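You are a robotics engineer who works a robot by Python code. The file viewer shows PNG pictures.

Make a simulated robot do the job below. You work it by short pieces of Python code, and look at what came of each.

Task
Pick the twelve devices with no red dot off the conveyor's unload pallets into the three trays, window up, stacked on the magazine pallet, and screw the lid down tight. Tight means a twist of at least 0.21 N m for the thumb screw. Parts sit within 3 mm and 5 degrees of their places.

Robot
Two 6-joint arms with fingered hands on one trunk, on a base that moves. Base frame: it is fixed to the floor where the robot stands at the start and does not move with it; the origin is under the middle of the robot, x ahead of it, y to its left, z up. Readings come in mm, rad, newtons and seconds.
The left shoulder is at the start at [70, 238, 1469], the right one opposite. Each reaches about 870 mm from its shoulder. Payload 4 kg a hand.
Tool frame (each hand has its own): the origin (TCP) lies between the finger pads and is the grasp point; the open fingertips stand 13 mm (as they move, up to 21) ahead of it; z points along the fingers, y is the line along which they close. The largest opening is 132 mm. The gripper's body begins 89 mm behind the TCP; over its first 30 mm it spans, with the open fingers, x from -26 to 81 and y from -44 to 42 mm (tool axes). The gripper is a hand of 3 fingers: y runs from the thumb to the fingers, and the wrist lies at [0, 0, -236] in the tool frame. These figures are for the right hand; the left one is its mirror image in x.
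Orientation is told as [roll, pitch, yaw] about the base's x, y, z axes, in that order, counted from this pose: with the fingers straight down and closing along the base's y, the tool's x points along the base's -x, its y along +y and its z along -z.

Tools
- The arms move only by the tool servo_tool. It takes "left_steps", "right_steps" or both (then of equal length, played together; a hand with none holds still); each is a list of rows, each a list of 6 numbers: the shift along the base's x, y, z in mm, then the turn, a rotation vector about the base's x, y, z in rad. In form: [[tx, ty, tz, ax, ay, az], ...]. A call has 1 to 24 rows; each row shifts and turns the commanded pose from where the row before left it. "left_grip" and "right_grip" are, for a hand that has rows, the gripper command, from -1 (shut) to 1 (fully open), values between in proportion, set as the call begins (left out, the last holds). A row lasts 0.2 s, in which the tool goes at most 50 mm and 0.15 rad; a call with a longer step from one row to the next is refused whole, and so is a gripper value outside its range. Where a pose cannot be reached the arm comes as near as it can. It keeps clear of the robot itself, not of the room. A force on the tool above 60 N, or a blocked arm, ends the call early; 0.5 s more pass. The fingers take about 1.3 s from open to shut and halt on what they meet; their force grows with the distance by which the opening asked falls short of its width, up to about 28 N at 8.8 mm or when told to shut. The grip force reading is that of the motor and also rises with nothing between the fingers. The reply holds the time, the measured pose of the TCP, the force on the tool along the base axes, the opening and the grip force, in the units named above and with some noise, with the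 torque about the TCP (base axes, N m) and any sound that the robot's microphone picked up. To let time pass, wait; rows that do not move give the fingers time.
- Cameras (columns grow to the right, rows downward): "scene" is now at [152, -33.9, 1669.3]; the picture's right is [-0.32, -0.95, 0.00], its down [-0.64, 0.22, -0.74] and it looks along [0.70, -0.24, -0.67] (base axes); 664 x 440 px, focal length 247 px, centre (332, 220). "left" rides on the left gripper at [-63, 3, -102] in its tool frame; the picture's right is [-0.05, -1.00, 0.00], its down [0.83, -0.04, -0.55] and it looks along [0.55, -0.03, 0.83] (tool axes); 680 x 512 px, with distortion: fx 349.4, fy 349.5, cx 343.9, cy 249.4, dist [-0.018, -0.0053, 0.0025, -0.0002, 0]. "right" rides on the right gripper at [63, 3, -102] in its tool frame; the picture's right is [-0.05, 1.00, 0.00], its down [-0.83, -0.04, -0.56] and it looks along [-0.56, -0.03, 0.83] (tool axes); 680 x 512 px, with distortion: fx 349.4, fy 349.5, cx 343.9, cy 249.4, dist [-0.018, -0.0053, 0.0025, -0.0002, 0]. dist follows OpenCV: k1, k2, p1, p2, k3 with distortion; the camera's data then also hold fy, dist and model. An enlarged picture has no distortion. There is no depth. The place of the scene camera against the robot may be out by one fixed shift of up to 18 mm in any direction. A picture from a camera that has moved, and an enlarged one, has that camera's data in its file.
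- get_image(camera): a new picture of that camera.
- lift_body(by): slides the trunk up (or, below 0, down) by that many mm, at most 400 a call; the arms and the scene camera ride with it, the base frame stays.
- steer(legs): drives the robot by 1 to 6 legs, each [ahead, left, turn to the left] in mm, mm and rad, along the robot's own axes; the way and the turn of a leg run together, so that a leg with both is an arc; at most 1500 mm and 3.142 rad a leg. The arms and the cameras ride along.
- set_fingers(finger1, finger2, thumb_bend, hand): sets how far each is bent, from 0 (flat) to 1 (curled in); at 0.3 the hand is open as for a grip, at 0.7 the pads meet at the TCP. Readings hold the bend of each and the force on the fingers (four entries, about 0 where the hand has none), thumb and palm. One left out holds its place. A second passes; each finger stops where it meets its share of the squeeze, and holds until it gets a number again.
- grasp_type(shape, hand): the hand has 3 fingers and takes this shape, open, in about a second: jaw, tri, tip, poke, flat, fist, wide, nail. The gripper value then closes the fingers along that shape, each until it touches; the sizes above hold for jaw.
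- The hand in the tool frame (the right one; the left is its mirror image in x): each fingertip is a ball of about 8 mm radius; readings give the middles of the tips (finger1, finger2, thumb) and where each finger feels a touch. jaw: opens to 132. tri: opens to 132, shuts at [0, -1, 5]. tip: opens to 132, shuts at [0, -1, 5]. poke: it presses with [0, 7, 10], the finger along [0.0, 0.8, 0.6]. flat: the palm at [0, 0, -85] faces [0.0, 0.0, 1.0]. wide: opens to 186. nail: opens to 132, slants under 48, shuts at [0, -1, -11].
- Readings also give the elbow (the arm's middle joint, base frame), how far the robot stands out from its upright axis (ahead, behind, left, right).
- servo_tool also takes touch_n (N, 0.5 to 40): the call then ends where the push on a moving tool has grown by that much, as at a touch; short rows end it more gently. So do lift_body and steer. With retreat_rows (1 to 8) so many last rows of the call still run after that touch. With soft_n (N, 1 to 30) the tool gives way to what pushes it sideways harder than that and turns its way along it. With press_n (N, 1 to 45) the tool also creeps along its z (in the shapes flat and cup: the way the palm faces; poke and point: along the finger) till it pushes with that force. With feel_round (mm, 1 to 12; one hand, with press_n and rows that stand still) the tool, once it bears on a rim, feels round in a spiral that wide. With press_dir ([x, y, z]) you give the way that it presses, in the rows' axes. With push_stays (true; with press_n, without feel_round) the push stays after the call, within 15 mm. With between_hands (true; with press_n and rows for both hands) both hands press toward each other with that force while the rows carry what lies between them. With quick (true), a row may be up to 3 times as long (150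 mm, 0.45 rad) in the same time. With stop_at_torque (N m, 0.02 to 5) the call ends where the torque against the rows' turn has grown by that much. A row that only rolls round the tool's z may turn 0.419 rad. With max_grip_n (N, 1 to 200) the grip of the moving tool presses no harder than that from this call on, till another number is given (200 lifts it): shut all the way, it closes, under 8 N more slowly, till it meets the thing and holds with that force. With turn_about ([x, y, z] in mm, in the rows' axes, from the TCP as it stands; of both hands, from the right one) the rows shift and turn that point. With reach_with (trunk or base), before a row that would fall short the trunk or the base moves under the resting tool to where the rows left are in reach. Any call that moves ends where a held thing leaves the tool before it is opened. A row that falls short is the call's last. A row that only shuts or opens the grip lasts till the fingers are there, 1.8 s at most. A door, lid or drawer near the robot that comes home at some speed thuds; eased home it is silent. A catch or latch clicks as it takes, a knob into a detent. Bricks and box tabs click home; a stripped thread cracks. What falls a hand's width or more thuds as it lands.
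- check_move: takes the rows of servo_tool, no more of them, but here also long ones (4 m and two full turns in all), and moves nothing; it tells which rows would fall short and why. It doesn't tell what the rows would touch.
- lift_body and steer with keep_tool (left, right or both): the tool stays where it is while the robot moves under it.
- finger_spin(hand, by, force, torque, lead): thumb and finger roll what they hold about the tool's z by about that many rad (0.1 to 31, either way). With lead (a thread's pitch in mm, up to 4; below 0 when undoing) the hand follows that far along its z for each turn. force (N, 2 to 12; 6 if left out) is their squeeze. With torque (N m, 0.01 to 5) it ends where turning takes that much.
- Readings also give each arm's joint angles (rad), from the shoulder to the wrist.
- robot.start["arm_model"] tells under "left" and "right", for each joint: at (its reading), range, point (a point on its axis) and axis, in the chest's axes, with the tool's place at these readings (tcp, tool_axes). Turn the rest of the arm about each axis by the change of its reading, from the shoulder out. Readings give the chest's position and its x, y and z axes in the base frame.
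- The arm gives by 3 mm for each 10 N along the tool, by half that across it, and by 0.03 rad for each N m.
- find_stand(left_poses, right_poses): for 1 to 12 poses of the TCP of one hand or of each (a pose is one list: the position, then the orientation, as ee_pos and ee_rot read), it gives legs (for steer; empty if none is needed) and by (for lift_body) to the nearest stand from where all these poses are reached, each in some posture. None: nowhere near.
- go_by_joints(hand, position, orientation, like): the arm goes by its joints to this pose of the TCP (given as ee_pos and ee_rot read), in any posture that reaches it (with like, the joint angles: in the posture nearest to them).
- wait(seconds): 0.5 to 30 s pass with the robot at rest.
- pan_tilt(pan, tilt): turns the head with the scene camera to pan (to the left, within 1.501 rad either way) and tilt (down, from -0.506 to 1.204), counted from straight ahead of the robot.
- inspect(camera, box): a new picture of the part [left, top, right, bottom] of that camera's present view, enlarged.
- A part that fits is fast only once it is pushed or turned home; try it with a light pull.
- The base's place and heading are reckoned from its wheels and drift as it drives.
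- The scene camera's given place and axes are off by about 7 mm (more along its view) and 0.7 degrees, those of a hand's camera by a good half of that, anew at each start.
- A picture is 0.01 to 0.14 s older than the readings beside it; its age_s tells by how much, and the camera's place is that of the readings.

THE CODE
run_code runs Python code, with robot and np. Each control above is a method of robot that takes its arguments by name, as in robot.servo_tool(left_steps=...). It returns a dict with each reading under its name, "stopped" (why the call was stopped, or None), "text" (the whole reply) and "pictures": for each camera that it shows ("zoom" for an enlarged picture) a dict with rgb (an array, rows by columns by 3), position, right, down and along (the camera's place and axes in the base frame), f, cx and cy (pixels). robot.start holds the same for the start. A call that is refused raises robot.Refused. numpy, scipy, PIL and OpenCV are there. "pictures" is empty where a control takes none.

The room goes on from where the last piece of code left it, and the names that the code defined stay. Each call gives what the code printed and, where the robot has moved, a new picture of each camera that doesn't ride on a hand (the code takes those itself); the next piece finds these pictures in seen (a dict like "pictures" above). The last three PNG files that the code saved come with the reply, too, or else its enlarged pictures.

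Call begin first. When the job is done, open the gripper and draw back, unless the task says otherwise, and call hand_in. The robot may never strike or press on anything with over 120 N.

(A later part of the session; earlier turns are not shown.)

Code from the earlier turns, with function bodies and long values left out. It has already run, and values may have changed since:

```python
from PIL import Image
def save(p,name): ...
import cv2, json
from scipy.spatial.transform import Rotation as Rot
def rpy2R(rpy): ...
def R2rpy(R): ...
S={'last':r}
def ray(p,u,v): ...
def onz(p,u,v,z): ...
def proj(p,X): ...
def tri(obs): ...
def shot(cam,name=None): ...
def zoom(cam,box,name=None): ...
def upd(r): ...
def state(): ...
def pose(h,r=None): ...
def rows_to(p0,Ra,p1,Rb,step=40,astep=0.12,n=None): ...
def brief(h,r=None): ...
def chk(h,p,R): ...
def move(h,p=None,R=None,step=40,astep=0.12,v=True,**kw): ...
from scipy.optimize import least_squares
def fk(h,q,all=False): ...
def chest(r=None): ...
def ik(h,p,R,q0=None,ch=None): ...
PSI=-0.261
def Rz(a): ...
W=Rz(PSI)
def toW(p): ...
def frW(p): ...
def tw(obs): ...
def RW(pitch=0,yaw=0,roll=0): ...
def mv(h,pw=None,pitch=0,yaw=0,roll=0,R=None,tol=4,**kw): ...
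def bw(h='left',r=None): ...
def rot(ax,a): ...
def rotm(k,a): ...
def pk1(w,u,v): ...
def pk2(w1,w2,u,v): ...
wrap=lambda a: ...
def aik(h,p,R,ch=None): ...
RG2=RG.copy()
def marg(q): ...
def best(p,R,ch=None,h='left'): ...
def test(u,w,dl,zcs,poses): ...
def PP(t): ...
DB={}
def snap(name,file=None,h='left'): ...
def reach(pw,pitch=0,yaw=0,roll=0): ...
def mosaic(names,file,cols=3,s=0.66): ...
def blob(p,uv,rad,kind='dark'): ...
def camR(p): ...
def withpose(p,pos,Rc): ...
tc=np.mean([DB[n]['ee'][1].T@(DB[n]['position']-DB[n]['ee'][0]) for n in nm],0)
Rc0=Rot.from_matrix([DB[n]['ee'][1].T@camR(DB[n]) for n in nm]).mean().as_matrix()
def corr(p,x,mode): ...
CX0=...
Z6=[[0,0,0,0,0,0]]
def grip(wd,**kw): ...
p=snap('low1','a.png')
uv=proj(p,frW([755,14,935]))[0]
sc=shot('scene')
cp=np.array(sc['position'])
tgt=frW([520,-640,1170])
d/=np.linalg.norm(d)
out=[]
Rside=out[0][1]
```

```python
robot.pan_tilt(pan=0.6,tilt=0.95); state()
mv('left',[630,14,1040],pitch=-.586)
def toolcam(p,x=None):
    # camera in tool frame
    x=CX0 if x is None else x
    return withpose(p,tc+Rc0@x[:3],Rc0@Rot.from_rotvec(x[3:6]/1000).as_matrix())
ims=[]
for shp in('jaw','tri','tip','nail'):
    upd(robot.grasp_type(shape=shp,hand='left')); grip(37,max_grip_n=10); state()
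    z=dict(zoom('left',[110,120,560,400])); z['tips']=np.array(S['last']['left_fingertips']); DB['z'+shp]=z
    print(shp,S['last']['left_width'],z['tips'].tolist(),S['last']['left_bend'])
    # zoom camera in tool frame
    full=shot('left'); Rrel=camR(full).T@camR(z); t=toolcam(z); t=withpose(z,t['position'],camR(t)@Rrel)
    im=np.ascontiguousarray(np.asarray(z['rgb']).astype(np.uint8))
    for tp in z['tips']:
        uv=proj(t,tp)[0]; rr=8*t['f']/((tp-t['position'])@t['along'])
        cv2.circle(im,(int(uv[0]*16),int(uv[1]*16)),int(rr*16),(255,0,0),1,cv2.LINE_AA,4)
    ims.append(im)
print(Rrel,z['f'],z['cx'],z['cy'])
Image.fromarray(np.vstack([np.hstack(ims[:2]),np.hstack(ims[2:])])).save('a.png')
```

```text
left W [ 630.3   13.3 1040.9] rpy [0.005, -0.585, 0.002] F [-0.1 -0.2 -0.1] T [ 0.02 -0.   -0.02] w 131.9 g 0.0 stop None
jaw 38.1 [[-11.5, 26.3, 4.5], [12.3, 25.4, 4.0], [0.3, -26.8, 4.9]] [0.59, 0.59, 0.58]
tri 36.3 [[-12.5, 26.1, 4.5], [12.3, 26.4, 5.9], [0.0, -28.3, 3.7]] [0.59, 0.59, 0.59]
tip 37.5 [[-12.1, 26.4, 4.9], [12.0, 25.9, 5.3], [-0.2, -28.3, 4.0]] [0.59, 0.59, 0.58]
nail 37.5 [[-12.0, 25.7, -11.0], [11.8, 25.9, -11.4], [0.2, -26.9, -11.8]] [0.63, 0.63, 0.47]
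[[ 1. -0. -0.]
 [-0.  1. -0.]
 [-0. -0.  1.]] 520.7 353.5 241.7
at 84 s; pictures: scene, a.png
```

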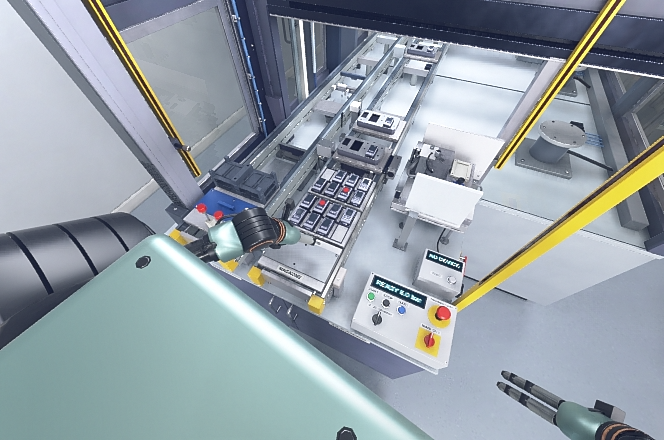

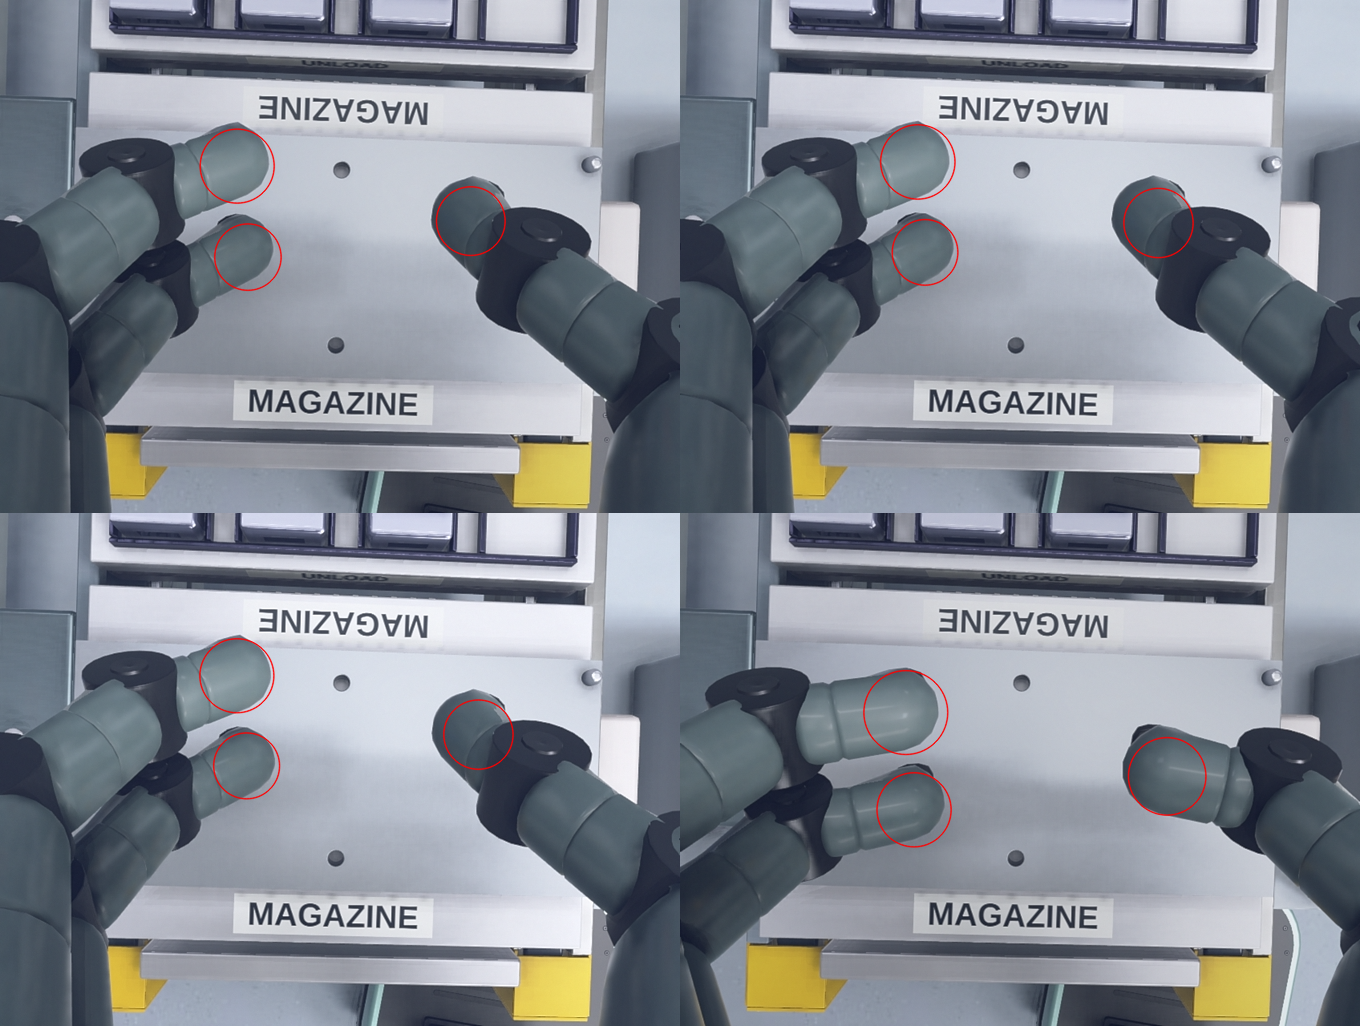

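```python
def onplane(p,u,v,ax,val):
    o,d=ray(p,u,v); return o+d*(val-o[ax])/d[ax]
t=toolcam(DB['zjaw'])
for x in(-20,-22,-24): print('f1 DIP',onplane(t,127+5,157+3,0,x),'nail',onplane(t,757-680+5,686-513+3,0,x))
for x in(-9,-11,-13): print('th DIP',onplane(t,541+5,231+3,0,x))
t=toolcam(DB['f36'])
print('PIP th',onplane(t,590+3,310+2,0,-13),'f1',onplane(t,82+3,256+2,0,-24))
upd(robot.grasp_type(shape='jaw',hand='left'))
def cc(p): return corr(p,CX0,0)
def zs(name,pw,half,file=None):
    p=shot('left'); uv=proj(cc(p),frW(pw))[0]
    b=[max(0,uv[0]-half),max(0,uv[1]-half*.753),min(680,uv[0]+half),min(512,uv[1]+half*.753)]
    z=dict(zoom('left',b,file)); z['ee']=pose('left'); DB[name]=z; return z
def grid(p,file,step=50,s=1):
    im=np.ascontiguousarray(np.asarray(p['rgb']).astype(np.uint8)); im=cv2.resize(im,None,fx=s,fy=s,interpolation=cv2.INTER_CUBIC)
    Image.fromarray(im).save(file)
# side view of devices: camera looking along +w
for a in [((755,-70,1010),-1.1,1.3),((755,-70,1010),-0.9,1.57),((755,-70,1010),0,0,0.8),((755,-70,1010),-.586,0,0.8),((755,100,1010),-.586,0,-0.8)]: print(a,reach(*a))
```

```text
f1 DIP [-20.    41.37 -12.24] nail [-20.    47.33 -19.08]
f1 DIP [-22.    39.62 -16.32] nail [-22.    45.3  -22.83]
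f1 DIP [-24.    37.87 -20.4 ] nail [-24.    43.26 -26.58]
th DIP [ -9.   -36.1  -14.31]
th DIP [-11.   -34.57 -17.46]
th DIP [-13.   -33.03 -20.62]
PIP th [-13.   -51.2  -45.31] f1 [-24.    48.48 -47.31]
((755, -70, 1010), -1.1, 1.3) -0.14
((755, -70, 1010), -0.9, 1.57) -0.07
((755, -70, 1010), 0, 0, 0.8) -0.05
((755, -70, 1010), -0.586, 0, 0.8) -0.15
((755, 100, 1010), -0.586, 0, -0.8) 0.62
at 85 s; pictures: scene
```

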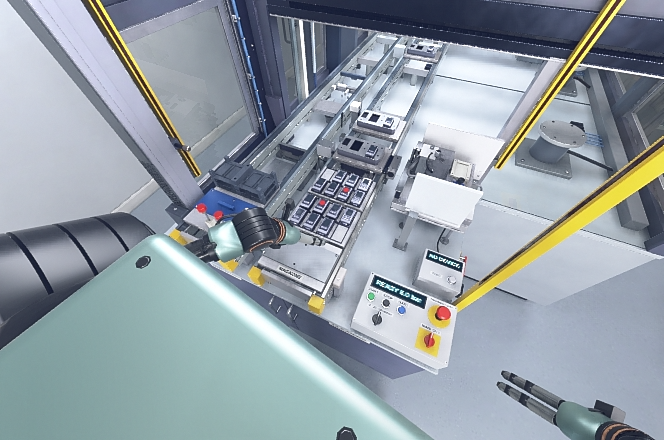

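```python
state()
mv('left',[757,-38,1020],pitch=-.586); zs('dA',[757,-38,930],110,'a.png')
mv('left',[757,60,1060],pitch=-.586,roll=-.7); zs('dB',[757,-38,930],80,'b.png')
mv('left',[690,-30,1020],pitch=-1.05); zs('dC',[757,-38,930],110,'c.png')
```

```text
left W [ 754.3  -35.7 1020.8] rpy [-0.006, -0.588, -0.009] F [ 0.8  0.7 -0.4] T [0.01 0.01 0.  ] w 132.0 g 0.0 stop None
left W [ 760.1   59.1 1058.4] rpy [-0.703, -0.581, 0.005] F [ 0.6 -0.8  0.6] T [-0.01  0.03  0.02] w 132.0 g 0.1 stop None
left W [ 687.5  -33.2 1021.6] rpy [-0.004, -1.051, 0.003] F [ 0.7 -0.3  0. ] T [0.01 0.01 0.  ] w 132.0 g 0.0 stop None
  !! off by 4.4 0.002  [-0.548, 0.218, 0.0, 2.07, -0.271, -0.522, 2.107]
at 90 s; pictures: scene, a.png, b.png, c.png
```

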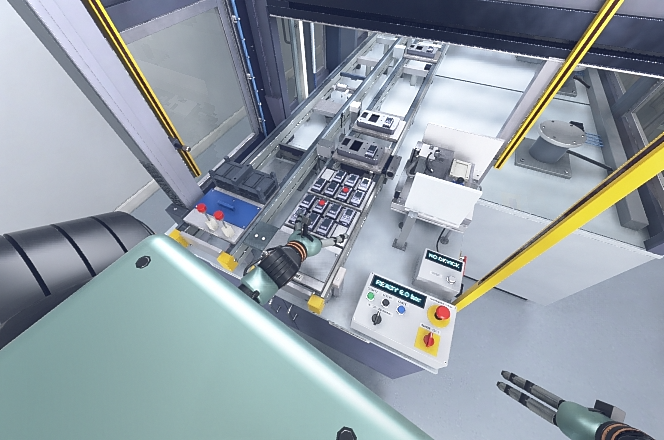

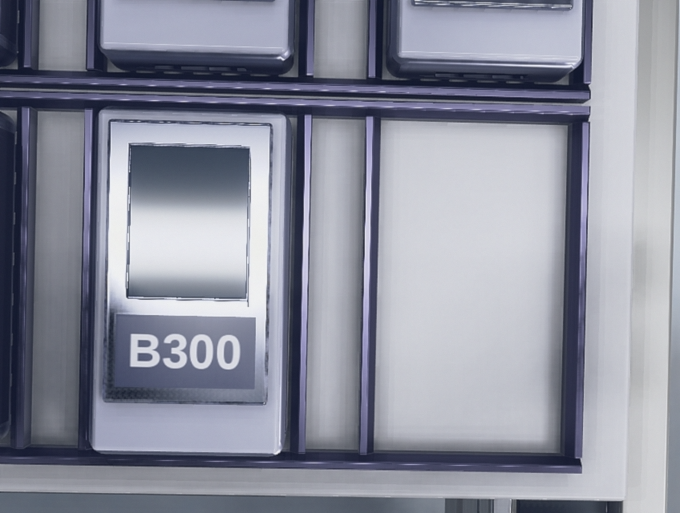

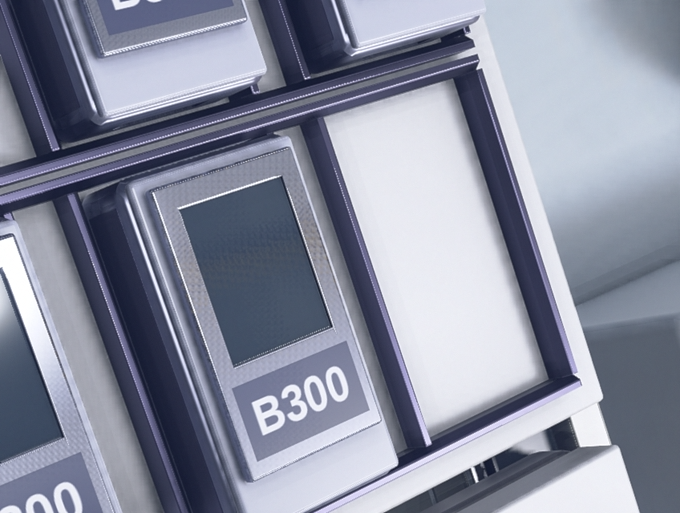

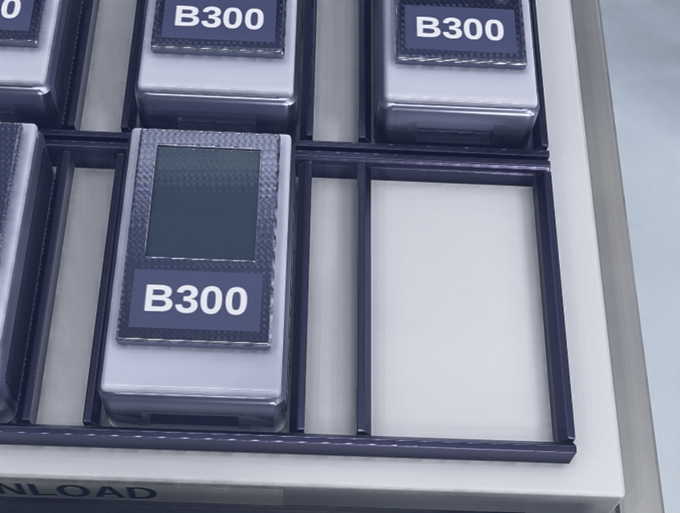

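```python
A,B,C_=[cc(DB[n]) for n in('dA','dB','dC')]
def T3(name,*o):
    X,e=tri(list(o)); print(name,toW(X).round(1),e); return toW(X)
T3('win FL',(A,129,144),(B,179,209),(C_,158,145))
T3('win FR',(A,250,147),(B,282,176),(C_,259,150))
T3('win NL',(A,127,297),(B,232,367),(C_,147,257))
T3('win NR',(A,247,300),(B,332,327),(C_,255,262))
T3('panel NL',(A,104,400),(B,251,479),(C_,118,339))
T3('panel NR',(A,267,405),(B,382,419),(C_,271,345))
T3('floor FR',(A,567,126),(B,453,80),(C_,532,185))
T3('pallet NR',(A,627,500),(B,602,400),(C_,622,497))
T3('wall NR',(A,582,464),(B,580,380),(C_,575,449))
T3('wall FR',(A,590,110),(B,478,58),(C_,550,165))
for n,uv in dict(a=(96,280),b=(287,280),c=(190,112),d=(190,455)).items(): print(n,toW(onz(A,*uv,939)))
for n,uv in dict(a=(378,280),b=(565,280),c=(470,124),d=(470,451)).items(): print(n,toW(onz(A,*uv,921)))
```

```text
win FL [775.    1.  944.5] [1.2, 0.8, 1.0]
win FR [775.1 -20.3 944.5] [1.3, 0.9, 1.2]
win NL [747.8   0.8 943.9] [1.1, 0.8, 0.9]
win NR [747.8 -20.6 944. ] [1.2, 0.9, 1.0]
panel NL [729.3   4.4 943.9] [1.1, 0.9, 1.0]
panel NR [729.2 -24.6 944.1] [1.0, 0.8, 1.0]
floor FR [783.5 -82.2 925.2] [1.2, 0.9, 0.6]
pallet NR [708.8 -96.6 923.7] [1.3, 1.1, 1.2]
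wall NR [716.6 -86.  929.7] [1.6, 1.3, 1.3]
wall FR [785.9 -85.5 930.2] [1.3, 0.9, 0.9]
a [751.75   7.43 939.  ]
b [752.68 -27.51 939.  ]
c [783.04  -8.92 939.  ]
d [720.   -10.53 939.  ]
a [753.07 -45.57 921.  ]
b [754.08 -83.64 921.  ]
c [785.11 -63.36 921.  ]
d [718.9 -65.2 921. ]
at 90 s; pictures: none, as the robot has not moved
```

```python
def elb(pw,pitch=0,yaw=0,roll=0):
    q,m=best(frW(pw),RW(pitch,yaw,roll))
    if q is None: return None
    c,C=chest(); p,R,pts=fk('left',q,True); return round(float(m),2),q,toW(C@pts[3]+c).round(),toW(C@pts[5]+c).round()
for a in [((790,356,1090),-.586,0),((720,340,1100),-.9,0),((790,260,1090),-.586,0,.5),((790,356,1060),0,0),((790,356,960),0,0)]: print(a,elb(*a))
mv('left',[720,60,1110],pitch=-.586)
mv('left',[790,250,1110],pitch=-.586)
mv('left',[790,356,1090],pitch=-.586)
snap('tA0','a.png'); zs('tA',[790,356,1000],215,'b.png')
```

```text
((790, 356, 1090), -0.586, 0) (0.67, array([-0.03,  1.21,  0.  ,  1.12,  1.46, -0.83,  1.2 ]), array([ 370.,  245., 1354.]), array([ 659.,  356., 1287.]))
((720, 340, 1100), -0.9, 0) None
((790, 260, 1090), -0.586, 0, 0.5) (0.77, array([-0.02,  0.9 ,  0.  ,  1.67,  0.24, -1.23,  2.06]), array([ 362.,  196., 1268.]), array([ 675.,  147., 1263.]))
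((790, 356, 1060), 0, 0) None
((790, 356, 960), 0, 0) None
left W [ 717.8   63.7 1107.3] rpy [0.007, -0.585, -0.004] F [-0.5 -0.2  0.4] T [-0.03  0.03  0.02] w 132.0 g 0.1 stop None
  !! off by 5.1 0.006  [-0.351, 1.182, 0.0, 2.185, 0.63, -1.075, 2.409]
left W [ 732.7   99.3 1109.1] rpy [0.004, -0.579, -0.002] F [-0.2 -0.6  0.2] T [0.01 0.01 0.  ] w 132.0 g 0.0 stop None
  !! off by 161.2 0.008  [-0.555, 1.618, 0.0, 2.096, 0.702, -0.728, 2.717]
left W [ 736.3  107.3 1107.2] rpy [0.002, -0.579, -0.002] F [-0.   0.5  0.1] T [ 0.04 -0.03  0.01] w 132.0 g 0.1 stop None
  !! off by 255.0 0.007  [-0.522, 1.555, 0.0, 2.068, 0.735, -0.745, 2.62]
at 95 s; pictures: scene, a.png, b.png
```

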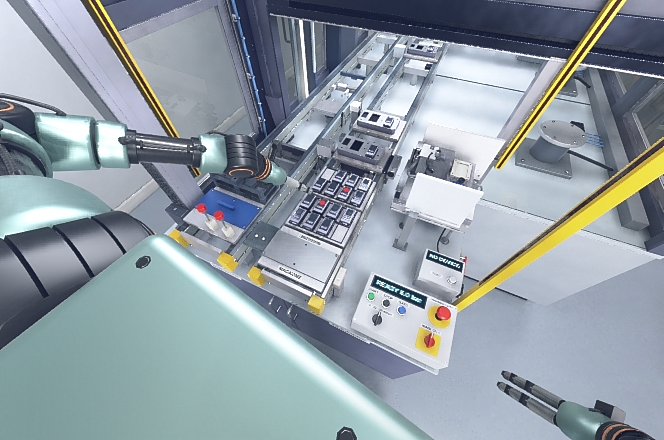

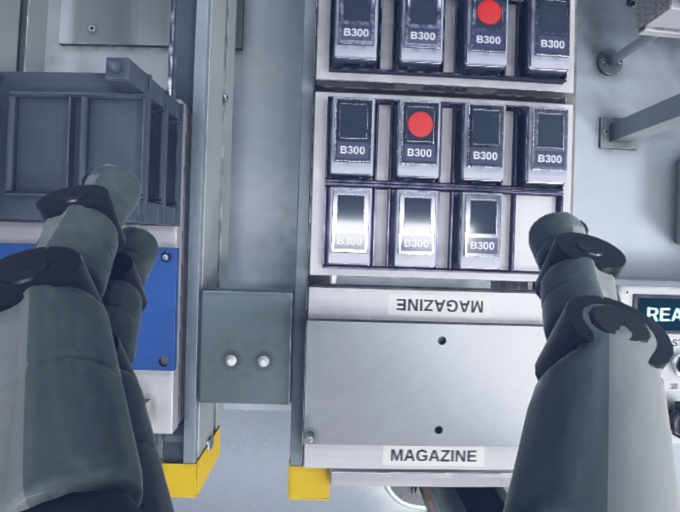

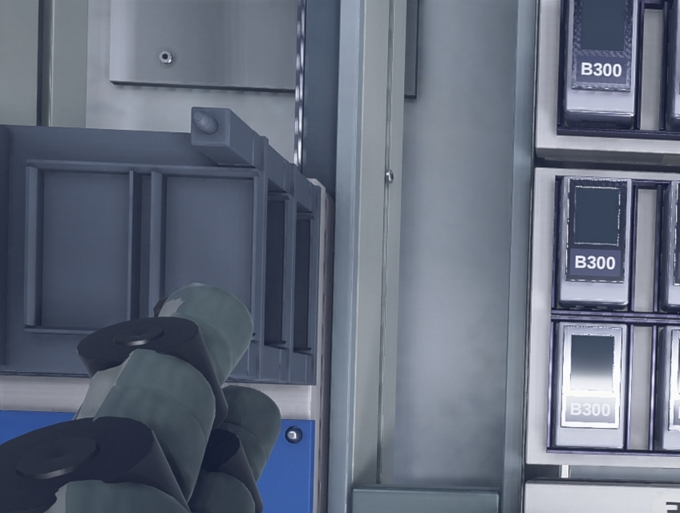

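```python
RG2[1,1]=1.45
def pathm(p1,R1,ch=None,n=8,p0R0=None):
    p0,Ra=p0R0 or pose('left'); a=Rot.from_matrix(R1@Ra.T).as_rotvec(); ms=[]
    for s in np.linspace(0,1,n+1)[1:]:
        ms.append(best(p0+(p1-p0)*s,Rot.from_rotvec(a*s).as_matrix()@Ra,ch)[1])
    return np.round(ms,2)
print(pathm(frW([760,40,1080]),RW(-.586)))
mv('left',[760,40,1080],pitch=-.586)
import itertools
def score(u,w,dl,poses):
    out=[]
    for (p,yaw,zcs) in poses:
        out.append(max(best(frW(p),RW(0,yaw),(frW([u,w,zc]),Rz(PSI+dl)))[1] for zc in zcs))
    return np.array(out)
HI=(1492,1440);LO=(1350,1280,1220)
PS=[((751,97,990),0,HI),((751,-10,990),0,HI),((822,-64,945),0,HI+LO),((985,43,945),0,LO),((985,-64,945),0,LO),((985,-64,990),0,LO),
 ((617,105,945),0,HI),((617,-75,945),0,HI),((617,105,1045),0,HI),((617,-75,1045),0,HI),((790,356,950),0,HI+LO),((790,356,1040),0,HI+LO),((675,358,990),0,HI+LO)]
res=[]
for dl,um in((0,265),(-.15,255),(-.3,245),(-.45,240),(-.6,235)):
    for u in(um,um-25):
        for w in range(-260,-40,30):
            s=score(u,w,dl,PS); res.append((min(s[:10]),min(s),dl,u,w,s))
for r_ in sorted(res,key=lambda a:-a[0])[:10]: print(r_[2:5],r_[5])
print()
for r_ in sorted(res,key=lambda a:-a[1])[:5]: print(r_[2:5],r_[5])
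```

```text
[0.22 0.33 0.42 0.47 0.47 0.48 0.49 0.5 ]
left W [ 759.9   40.5 1078.9] rpy [0.002, -0.583, -0.002] F [-0.2 -0.4  1.1] T [-0.03  0.01 -0.02] w 132.0 g 0.0 stop None
(-0.45, 215, -110) [ 0.39  0.22  0.34  0.24  0.17  0.15  0.51  0.07  0.22  0.01  0.45 -0.   -1.  ]
(-0.15, 255, -230) [0.31 0.21 0.22 0.03 0.   0.03 0.54 0.07 0.36 0.01 0.39 0.4  0.32]
(-0.6, 210, -50) [ 0.46  0.24  0.41  0.3   0.24  0.18  0.46  0.08  0.02  0.    0.25 -1.   -1.  ]
(-0.3, 245, -170) [ 0.35  0.21  0.27  0.23  0.18  0.17  0.53  0.04  0.23 -0.04  0.43  0.32 -1.  ]
(-0.15, 255, -260) [ 0.35  0.23  0.29 -0.04  0.05  0.07  0.63  0.19  0.12 -0.01  0.38  0.38  0.34]
(-0.6, 235, -50) [ 0.48  0.22  0.39  0.27  0.33  0.21  0.4   0.02 -0.06 -0.08  0.14 -1.   -1.  ]
(-0.45, 240, -110) [ 0.41  0.21  0.33  0.32  0.2   0.25  0.45  0.01  0.07 -0.08  0.38 -1.   -1.  ]
(-0.45, 215, -80) [ 0.32  0.21  0.28  0.25  0.04  0.06  0.49 -0.02  0.23 -0.12  0.46  0.03 -1.  ]
(-0.15, 255, -200) [ 0.27  0.2   0.16  0.06 -0.1  -0.06  0.47 -0.05  0.33 -0.17  0.42  0.47  0.32]
(-0.3, 245, -140) [ 0.29  0.19  0.21  0.23  0.17  0.18  0.5  -0.07  0.24 -0.21  0.54  0.33 -1.  ]

(-0.15, 255, -230) [0.31 0.21 0.22 0.03 0.   0.03 0.54 0.07 0.36 0.01 0.39 0.4  0.32]
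(-0.15, 255, -260) [ 0.35  0.23  0.29 -0.04  0.05  0.07  0.63  0.19  0.12 -0.01  0.38  0.38  0.34]
(-0.15, 255, -200) [ 0.27  0.2   0.16  0.06 -0.1  -0.06  0.47 -0.05  0.33 -0.17  0.42  0.47  0.32]
(0, 265, -260) [ 0.28  0.22  0.12 -1.   -1.   -1.    0.43 -0.01  0.25 -0.11  0.27  0.27  0.58]
(0, 265, -230) [ 0.25  0.15  0.06 -1.   -1.   -1.    0.39 -0.12  0.15 -0.27  0.32  0.32  0.57]
at 97 s; pictures: scene
```

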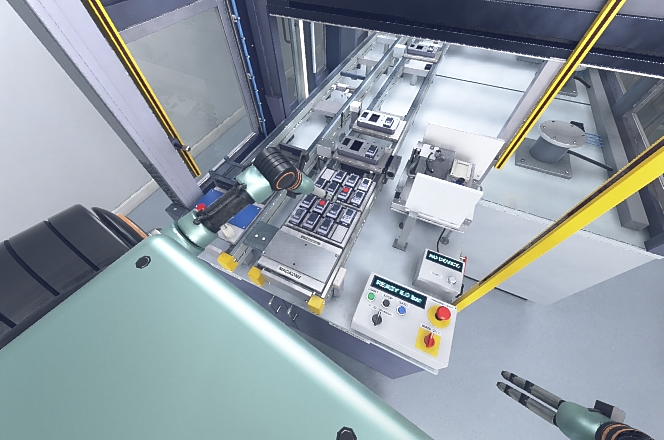

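```python
x,y,hd=S['last']['robot x, y, heading']
pr_=np.array([x,y,0])+Rz(hd)@[270,-320,980]; Rr=Rz(hd)@rpy2R([0,0,0])
print(chk('right',pr_,Rr))
move('right',pr_,Rr,right_grip=-0.6); bw('right')
mv('left',[720,40,1090],pitch=-.5,yaw=0.1)
def goto(u,w,dl):
    x,y,hd=S['last']['robot x, y, heading']; t=wrap(PSI+dl-hd)
    if abs(t)>0.01:
        r=upd(robot.steer(legs=[[0,0,float(t)]])); x,y,hd=r['robot x, y, heading']
        if r['stopped']: print(r['stopped']); return r
    d=Rz(hd).T@(frW([u,w,0])-[x,y,0])
    r=upd(robot.steer(legs=[[float(d[0]),float(d[1]),0]])); x,y,hd=r['robot x, y, heading']
    print('base',toW([x,y,0])[:2],round(hd-PSI,3),r['stopped']); return r
r=goto(243,-205,-.27); print(r['text'][:300]); bw('left'); bw('right')
robot.pan_tilt(pan=0.75,tilt=1.0); state()
snap('s0','a.png')
pr=shot('right','b.png')
```

```text
every row is in reach
right fingertips at the last pose, as now bent (base frame): [[258.0, -644.0, 975.0], [280.0, -654.0, 975.0], [209.0, -785.0, 976.0]]
right t 98.6 pos [240.4, -715.8, 978.7] rot [-0.002, -0.004, -0.418] F [0.6, 0.2, 0.0] T [0.0, -0.05, -0.01] w 32.3 g 10.4 stop None
right W [ 417.  -629.5  978.7] rpy [-0.002, -0.004, -0.157] F [0.5 0.3 0. ] T [ 0.01 -0.05 -0.01] w 32.3 g 10.4 stop None
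left W [ 719.9   40.1 1090. ] rpy [0.004, -0.504, 0.098] F [-0.8  0.5  0.6] T [-0.04 -0.02  0.01] w 132.0 g 0.1 stop None
base [ 231.84 -216.2 ] -0.267 stopped in leg 1: the robot was blocked (base on something outside, ahead, 0.25 m up); the commanded pose is now the measured one
time_s: 106.3
left_ee_pos: [768.8, -174.3, 1089.9]
left_ee_rot: [0.001, -0.505, -0.281]
left_ft_force: [0.0, 1.4, -0.9]
left_torque: [0.02, 0.0, 0.0]
left_width: 132.0
left_grip_force: 0.0
left_shape: jaw
left_bend: [0.3, 0.3, 0.3]
left_finger forces: [0.0, 0.0, 0.0, 0.1, 0.1, 0.0]
left_fingertips: 
left W [ 787.7   30.  1089.9] rpy [0.001, -0.505, -0.02] F [-0.4  1.4 -0.9] T [0.02 0.01 0.  ] w 132.0 g 0.0 stop stopped in leg 1: the robot was blocked (base on something outside, ahead, 0.25 m up); the commanded pose is now the measured one
right W [ 406.5 -598.3  979.2] rpy [-0.004, -0.003, -0.272] F [-0.4 -0.8 -0.1] T [-0.01 -0.    0.  ] w 25.8 g 0.0 stop stopped in leg 1: the robot was blocked (base on something outside, ahead, 0.25 m up); the commanded pose is now the measured one
at 108 s; pictures: scene, a.png, b.png
```

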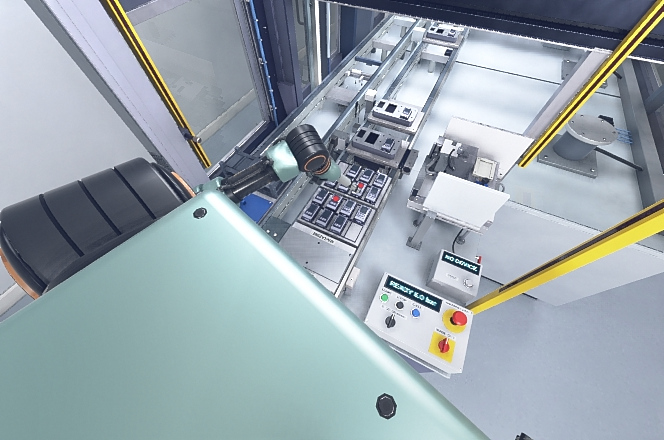

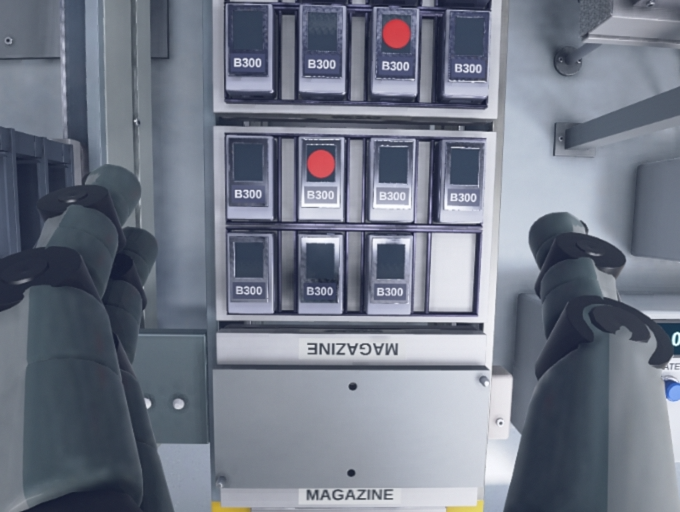

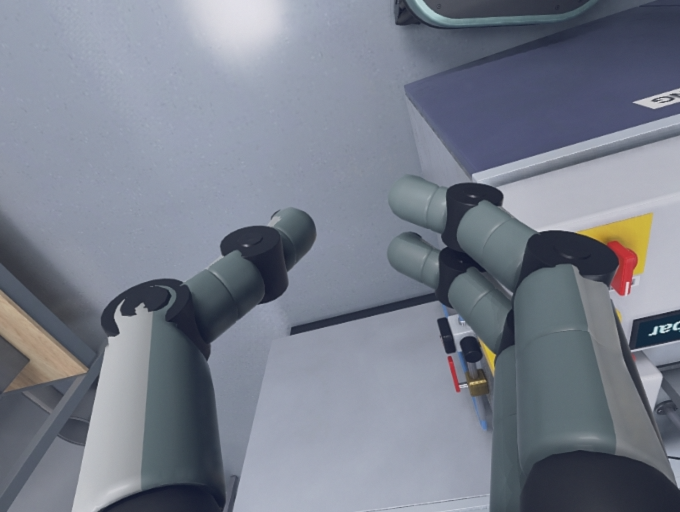

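```python
print(S['last']['stands out'])
r=goto(222,-216,-.267); print(r['stands out'])
res=[]
for dl in(-.15,-.27,-.4,-.5,-.6,-.7):
    um=222+(250*np.cos(.267)+200*np.sin(.267))-(250*np.cos(dl)+200*np.sin(-dl))
    rr=[]
    for w in range(-260,20,20):
        s=score(um,w,dl,PS); rr.append((min(s[:10]),dl,round(um),w,s))
    for r_ in sorted(rr,key=lambda a:-a[0])[:2]: print(r_[1:4],r_[4])
```

```text
[505.0, 266.0, 537.0, 491.0]
base [ 223.07 -218.64] -0.273 None
[504.0, 262.0, 537.0, 492.0]
(-0.15, 239, -260) [ 0.35  0.24  0.29 -1.   -1.   -1.    0.59  0.2   0.28 -0.01  0.27  0.25  0.4 ]
(-0.15, 239, -240) [ 0.32  0.23  0.25 -1.   -1.   -1.    0.54  0.13  0.41 -0.01  0.39  0.39  0.39]
(-0.27, 222, -260) [ 0.46  0.29  0.43 -1.   -0.14 -0.09  0.52  0.34 -1.    0.04  0.29  0.27  0.24]
(-0.27, 222, -240) [ 0.42  0.27  0.39 -1.   -0.19 -0.12  0.59  0.31 -1.    0.    0.37  0.37  0.21]
(-0.4, 208, -140) [ 0.38  0.24  0.35  0.16 -0.07 -0.04  0.56  0.12  0.16 -0.01  0.38  0.25 -1.  ]
(-0.4, 208, -260) [ 0.46  0.41  0.47 -0.02  0.16  0.14  0.21  0.43 -1.    0.24  0.18  0.18  0.08]
(-0.5, 201, -80) [ 0.38  0.23  0.35  0.19 -0.03  0.    0.52  0.07  0.24  0.01  0.43 -1.   -1.  ]
(-0.5, 201, -100) [ 0.43  0.24  0.39  0.21  0.08  0.1   0.52  0.13 -0.04 -0.01  0.42 -1.   -1.  ]
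(-0.6, 197, -40) [ 0.42  0.24  0.4   0.23  0.11  0.13  0.49  0.09  0.17 -0.    0.3  -1.   -1.  ]
(-0.6, 197, -20) [ 0.37  0.23  0.36  0.24 -0.02  0.01  0.49  0.03  0.22 -0.03  0.32 -1.   -1.  ]
(-0.7, 196, 0) [ 0.47  0.25  0.45  0.27  0.17  0.2   0.46  0.11  0.03 -0.01  0.14 -1.   -1.  ]
(-0.7, 196, -260) [-1.   -1.    0.57  0.28  0.32  0.3  -1.    0.25 -1.   -1.   -0.11 -0.11 -0.13]
at 110 s; pictures: scene
```

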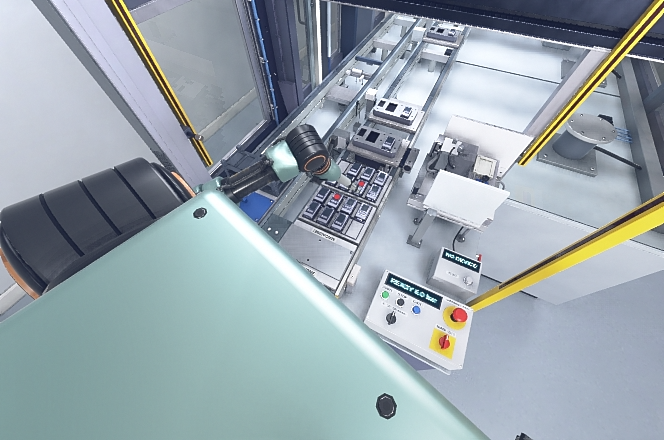

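```python
def route(wps,ch=None):
    prev=pose('left')
    for (pw,pitch,yaw,*ro) in wps:
        R=RW(pitch,yaw,ro[0] if ro else 0); print(pw,pitch,pathm(frW(pw),R,ch,p0R0=prev)); prev=(frW(pw),R)
print(toW(chest()[0]))
route([((830,100,1080),-.3,0),((840,250,1080),-.3,0),((820,356,1080),-.3,0),((800,356,1070),-.45,0),((790,356,1060),0,0),((790,356,1010),0,0),((740,356,1060),-.15,0),((700,350,1060),0,0)])
```

```text
[ 221.92 -218.95 1467.5 ]
(830, 100, 1080) -0.3 [0.42 0.46 0.51 0.54 0.52 0.51 0.49 0.47]
(840, 250, 1080) -0.3 [0.52 0.53 0.48 0.43 0.39 0.35 0.32 0.3 ]
(820, 356, 1080) -0.3 [0.27 0.24 0.21 0.19 0.17 0.16 0.15 0.15]
(800, 356, 1070) -0.45 [ 0.1   0.04 -0.05 -1.   -1.   -1.   -1.   -1.  ]
(790, 356, 1060) 0 [-1.   -1.    0.01  0.13  0.21  0.28  0.34  0.39]
(790, 356, 1010) 0 [0.4  0.41 0.42 0.4  0.38 0.36 0.34 0.31]
(740, 356, 1060) -0.15 [ 0.42  0.39  0.33  0.26  0.17  0.04 -1.   -1.  ]
(700, 350, 1060) 0 [-1 -1 -1 -1 -1 -1 -1 -1]
at 110 s; pictures: none, as the robot has not moved
```

```python
def go(pw,pitch=0,yaw=0,roll=0,minm=-0.05,**kw):
    ms=pathm(frW(pw),RW(pitch,yaw,roll))
    if ms.min()<minm: raise RuntimeError(f'path margin {ms}')
    r=mv('left',pw,pitch=pitch,yaw=yaw,roll=roll,tol=7,**kw)
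    if r['stopped'] and 'touch_n' not in kw: raise RuntimeError(r['stopped'])
    if 'out of reach' in r['text']: raise RuntimeError([l for l in r['text'].split('\n') if 'out of reach' in l])
    return r
go([830,100,1090],-.3); go([840,250,1090],-.3)
snap('tB0'); zs('tB',[790,330,1000],190,'a.png')
go([820,356,1080],-.3)
snap('tA0','b.png'); zs('tA',[790,356,1000],230,'c.png')
```

```text
left W [ 829.4  100.5 1090.3] rpy [-0.003, -0.304, -0.003] F [-0.1 -0.3 -0.1] T [ 0.01 -0.02  0.01] w 132.0 g 0.0 stop None
left W [ 843.2  250.4 1088.5] rpy [-0.003, -0.302, 0.007] F [-0.9  0.1  0.4] T [-0.02  0.    0.01] w 132.0 g 0.1 stop None
left W [ 816.9  354.5 1080.8] rpy [0.004, -0.294, 0.005] F [ 0.9 -0.3 -1.2] T [ 0.   -0.04  0.01] w 132.0 g 0.0 stop None
at 114 s; pictures: scene, a.png, b.png, c.png
```

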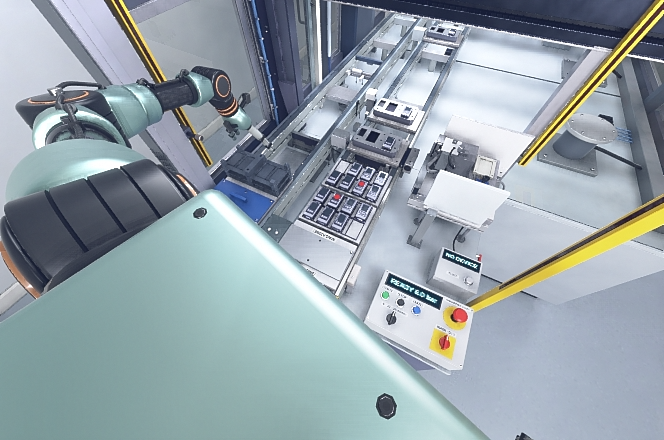

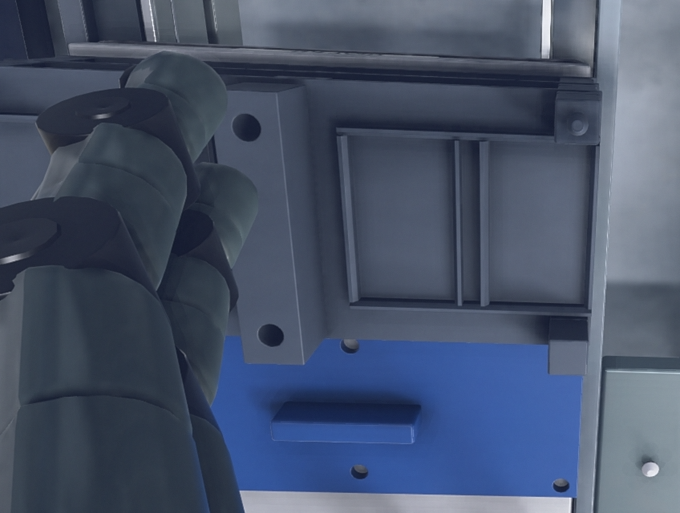

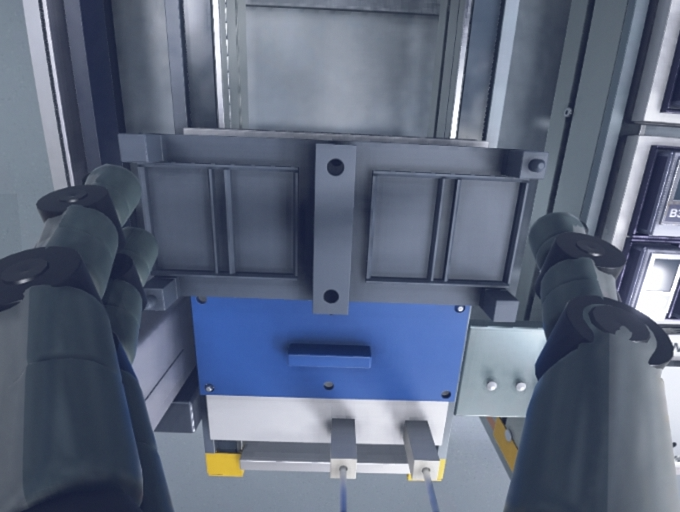

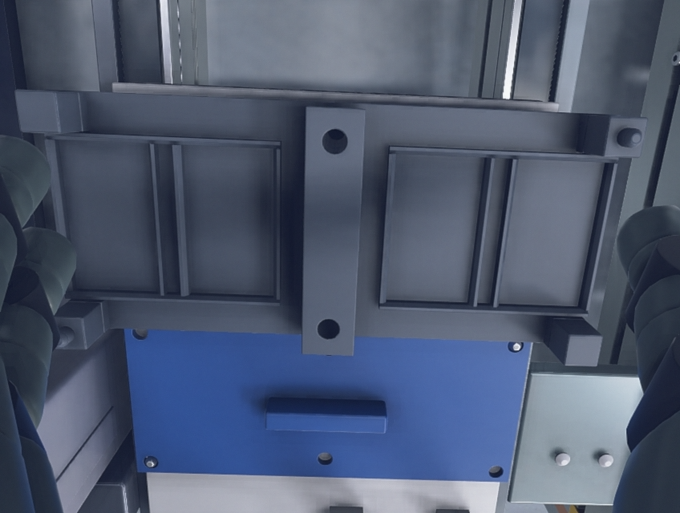

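```python
A,B=cc(DB['tA']),cc(DB['tB'])
T3('hole far',(A,335,141),(B,246,127)); T3('hole near',(A,328,328),(B,270,335))
T3('rib near R',(A,354,355),(B,304,364)); T3('rib far R',(A,366,110),(B,277,92))
T3('wall FL',(A,389,147),(B,336,129)); T3('wall NL',(A,379,307),(B,350,307))
T3('wall mid1',(A,477,304),(B,461,305)); T3('wall mid2',(A,497,306),(B,485,306))
T3('pin',(A,632,136),(B,579,126)); T3('post NR',(A,598,365),(B,586,375)); T3('post NRl',(A,566,364),(B,549,373))
T3('tray near edge@rib',(A,355,336),(B,322,338))
T3('lid hole n',(A,325,459),(B,359,471)); T3('lid hole nr',(A,496,471),(B,561,485))
T3('handle NR',(A,386,432),(B,413,443)); T3('handle NL',(A,265,430),(B,271,440));T3('handle FR',(A,386,417),(B,414,424))
```

```text
hole far [ 835.3  360.  1000.5] [0.4, 0.4]
hole near [ 759.4  359.6 1000.4] [0.4, 0.4]
rib near R [ 747.9  348.1 1000.9] [0.2, 0.2]
rib far R [847.  349.2 999.9] [0.3, 0.3]
wall FL [832.6 337.9 982.1] [0.6, 0.6]
wall NL [762.2 337.1 981.9] [0.4, 0.4]
wall mid1 [766.2 293.6 984.1] [0.7, 0.7]
wall mid2 [765.7 284.3 983.6] [0.5, 0.5]
pin [ 842.2  251.8 1005.1] [1.1, 1.1]
post NR [ 748.6  244.5 1002.9] [0.4, 0.4]
post NRl [ 748.5  258.1 1002.6] [0.2, 0.2]
tray near edge@rib [749.7 347.4 985.5] [0.1, 0.1]
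lid hole n [637.5 357.9 928.1] [0.2, 0.2]
lid hole nr [633.4 250.1 929.5] [0.1, 0.1]
handle NR [671.4 323.9 946.5] [0.2, 0.2]
handle NL [669.7 392.9 945.6] [0.1, 0.1]
handle FR [678.9 324.2 942.5] [0.1, 0.1]
at 114 s; pictures: none, as the robot has not moved
```

```python
from scipy.sparse import lil_matrix
sift=cv2.SIFT_create(3000,contrastThreshold=0.02)
names=[f'c{i}' for i in range(9)]+['f132','low1']
msk=np.full((512,680),255,np.uint8); msk[155:,:175]=0; msk[200:,495:]=0
KP={}
for n in names:
    g=cv2.cvtColor(np.asarray(DB[n]['rgb']).astype(np.uint8),cv2.COLOR_RGB2GRAY); k,d=sift.detectAndCompute(g,msk); KP[n]=(np.array([a.pt for a in k])-0.25,d)
bf=cv2.BFMatcher(); par={}
def find(a):
    while par.setdefault(a,a)!=a: a=par[a]
    return a
CC={n:cc(DB[n]) for n in names}
for i,a in enumerate(names):
    for b in names[i+1:]:
        for m,m2 in bf.knnMatch(KP[a][1],KP[b][1],k=2):
            if m.distance<0.75*m2.distance:
                X,e=tri([(CC[a],*KP[a][0][m.queryIdx]),(CC[b],*KP[b][0][m.trainIdx])])
                if max(e)<1.3 and 760<X[2]<960: par[find((a,m.queryIdx))]=find((b,m.trainIdx))
tr={}
for k in list(par): tr.setdefault(find(k),[]).append(k)
TR=[]
for t in tr.values():
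    if len(t)>=4 and len({a for a,_ in t})==len(t):
        X,e=tri([(CC[a],*KP[a][0][j]) for a,j in t])
        if max(e)<2.5: TR.append((X,t))
print(len(TR),{n:sum(any(a==n for a,_ in t) for _,t in TR) for n in names})
ob={n:[(i,KP[n][0][j]) for i,(X,t) in enumerate(TR) for a,j in t if a==n] for n in names}
tipsm=np.mean([DB[k]['tips'] for k in('zjaw','ztri','ztip')],0); tipuv=np.array([[233,159],[241,250],[467,212]])
def run(mode,sp,sr):
    nv=len(names)
    def f(x):
        P=x[6+6*nv:].reshape(-1,3); r=[]
        for vi,n in enumerate(names):
            c=corr(DB[n],x[:6]+x[6+6*vi:12+6*vi],mode); idx=[o[0] for o in ob[n]]
            r.append(((proj(c,P[idx])-np.array([o[1] for o in ob[n]]))/0.35).ravel())
        r.append((x[6:6+6*nv].reshape(-1,6)/[sp,sp,sp,sr,sr,sr]).ravel()); r.append(x[:6]/[3,3,3,6,6,6])
        r.append(((proj(toolcam(DB['zjaw'],x[:6]),tipsm)-tipuv)/3).ravel())
        return np.concatenate(r)
    x0=np.r_[CX0,np.zeros(6*nv),np.concatenate([X for X,_ in TR])]
    s=least_squares(f,x0,loss='soft_l1',max_nfev=25)
    d=s.x[6:6+6*nv].reshape(-1,6); print('mode',mode,'cost',s.cost,'mount',s.x[:6],'dev rms',np.sqrt((d**2).mean(0)),'tips',s.fun[-6:]*3); return s
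s0=run(0,.7,1.5); s1=run(1,.7,1.5)
```

```text
245 {'c0': 169, 'c1': 163, 'c2': 108, 'c3': 57, 'c4': 141, 'c5': 144, 'c6': 122, 'c7': 165, 'c8': 153, 'f132': 94, 'low1': 92}
mode 0 cost 856.3155870844639 mount [ 0.89 -0.74  2.9  -5.83 -0.1   8.72] dev rms [0.62 0.39 0.41 0.69 0.96 1.08] tips [-1.46 -0.03  0.96 -1.05  1.5   3.9 ]
mode 1 cost 858.0128399146645 mount [ 0.68 -0.93  3.16 -6.19  0.45  7.44] dev rms [0.56 0.55 0.36 1.51 1.   0.68] tips [-1.    0.26  1.27 -0.61  2.37  4.59]
at 114 s; pictures: none, as the robot has not moved
```

```python
CXM=(s0.x[:6]+s1.x[:6])/2; CX0=CXM.copy()
def cc(p):
    a,b=corr(p,CXM,0),corr(p,CXM,1)
    return withpose(p,(a['position']+b['position'])/2,Rot.from_matrix([camR(a),camR(b)]).mean().as_matrix())
def ortho(p,c,size,z,res=0.25,raw=False):
    p=p if raw else cc(p); H,Wd=int(size[0]/res),int(size[1]/res)
    ii,jj=np.mgrid[0:H,0:Wd]; U=c[0]-(ii-(H-1)/2)*res; V=c[1]-(jj-(Wd-1)/2)*res
    X=np.stack([U.ravel(),V.ravel(),np.full(U.size,z)],1)@W.T
    uv=proj(p,X).astype(np.float32).reshape(H,Wd,2)
    return cv2.remap(np.asarray(p['rgb']).astype(np.uint8),uv[...,0],uv[...,1],cv2.INTER_CUBIC)
def o2w(im,c,res,x,y): return np.array([c[0]-(y-(im.shape[0]-1)/2)*res,c[1]-(x-(im.shape[1]-1)/2)*res])
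def w2o(im,c,res,u,w): return ((im.shape[1]-1)/2-(w-c[1])/res,(im.shape[0]-1)/2-(u-c[0])/res)
def ticks(im,c,res,step=10,gain=1.0,rel=False):
    im=np.clip(im.astype(float)*gain,0,255).astype(np.uint8).copy(); H,Wd=im.shape[:2]; o=c if rel else (0,0)
    for k in range(-200,200):
        x,_=w2o(im,c,res,0,o[1]+k*step); _,y=w2o(im,c,res,o[0]+k*step,0)
        if 0<=x<Wd:
            cv2.line(im,(int(round(x)),0),(int(round(x)),10),(255,255,0),1)
            if k%2==0: cv2.putText(im,str(k*step),(int(x)-12,22),0,0.38,(255,255,0),1)
        if 0<=y<H:
            cv2.line(im,(0,int(round(y))),(10,int(round(y))),(255,255,0),1)
            if k%2==0: cv2.putText(im,str(k*step),(12,int(y)+4),0,0.38,(255,255,0),1)
    return im
def put(im,f): Image.fromarray(im).save(f)
A,B=cc(DB['tA']),cc(DB['tB'])
h1=T3('hole far',(A,335,141),(B,246,127)); h2=T3('hole near',(A,328,328),(B,270,335)); c=(h1+h2)/2
put(np.vstack([ticks(ortho(DB['tA'],c,(120,250),z,0.2),c,0.2,gain=1.7,rel=True) for z in(c[2]-17,c[2])]),'a.png')
```

```text
hole far [ 834.5  358.5 1002.5] [0.0, 0.0]
hole near [ 759.1  358.4 1002.7] [0.1, 0.1]
at 114 s; pictures: a.png
```

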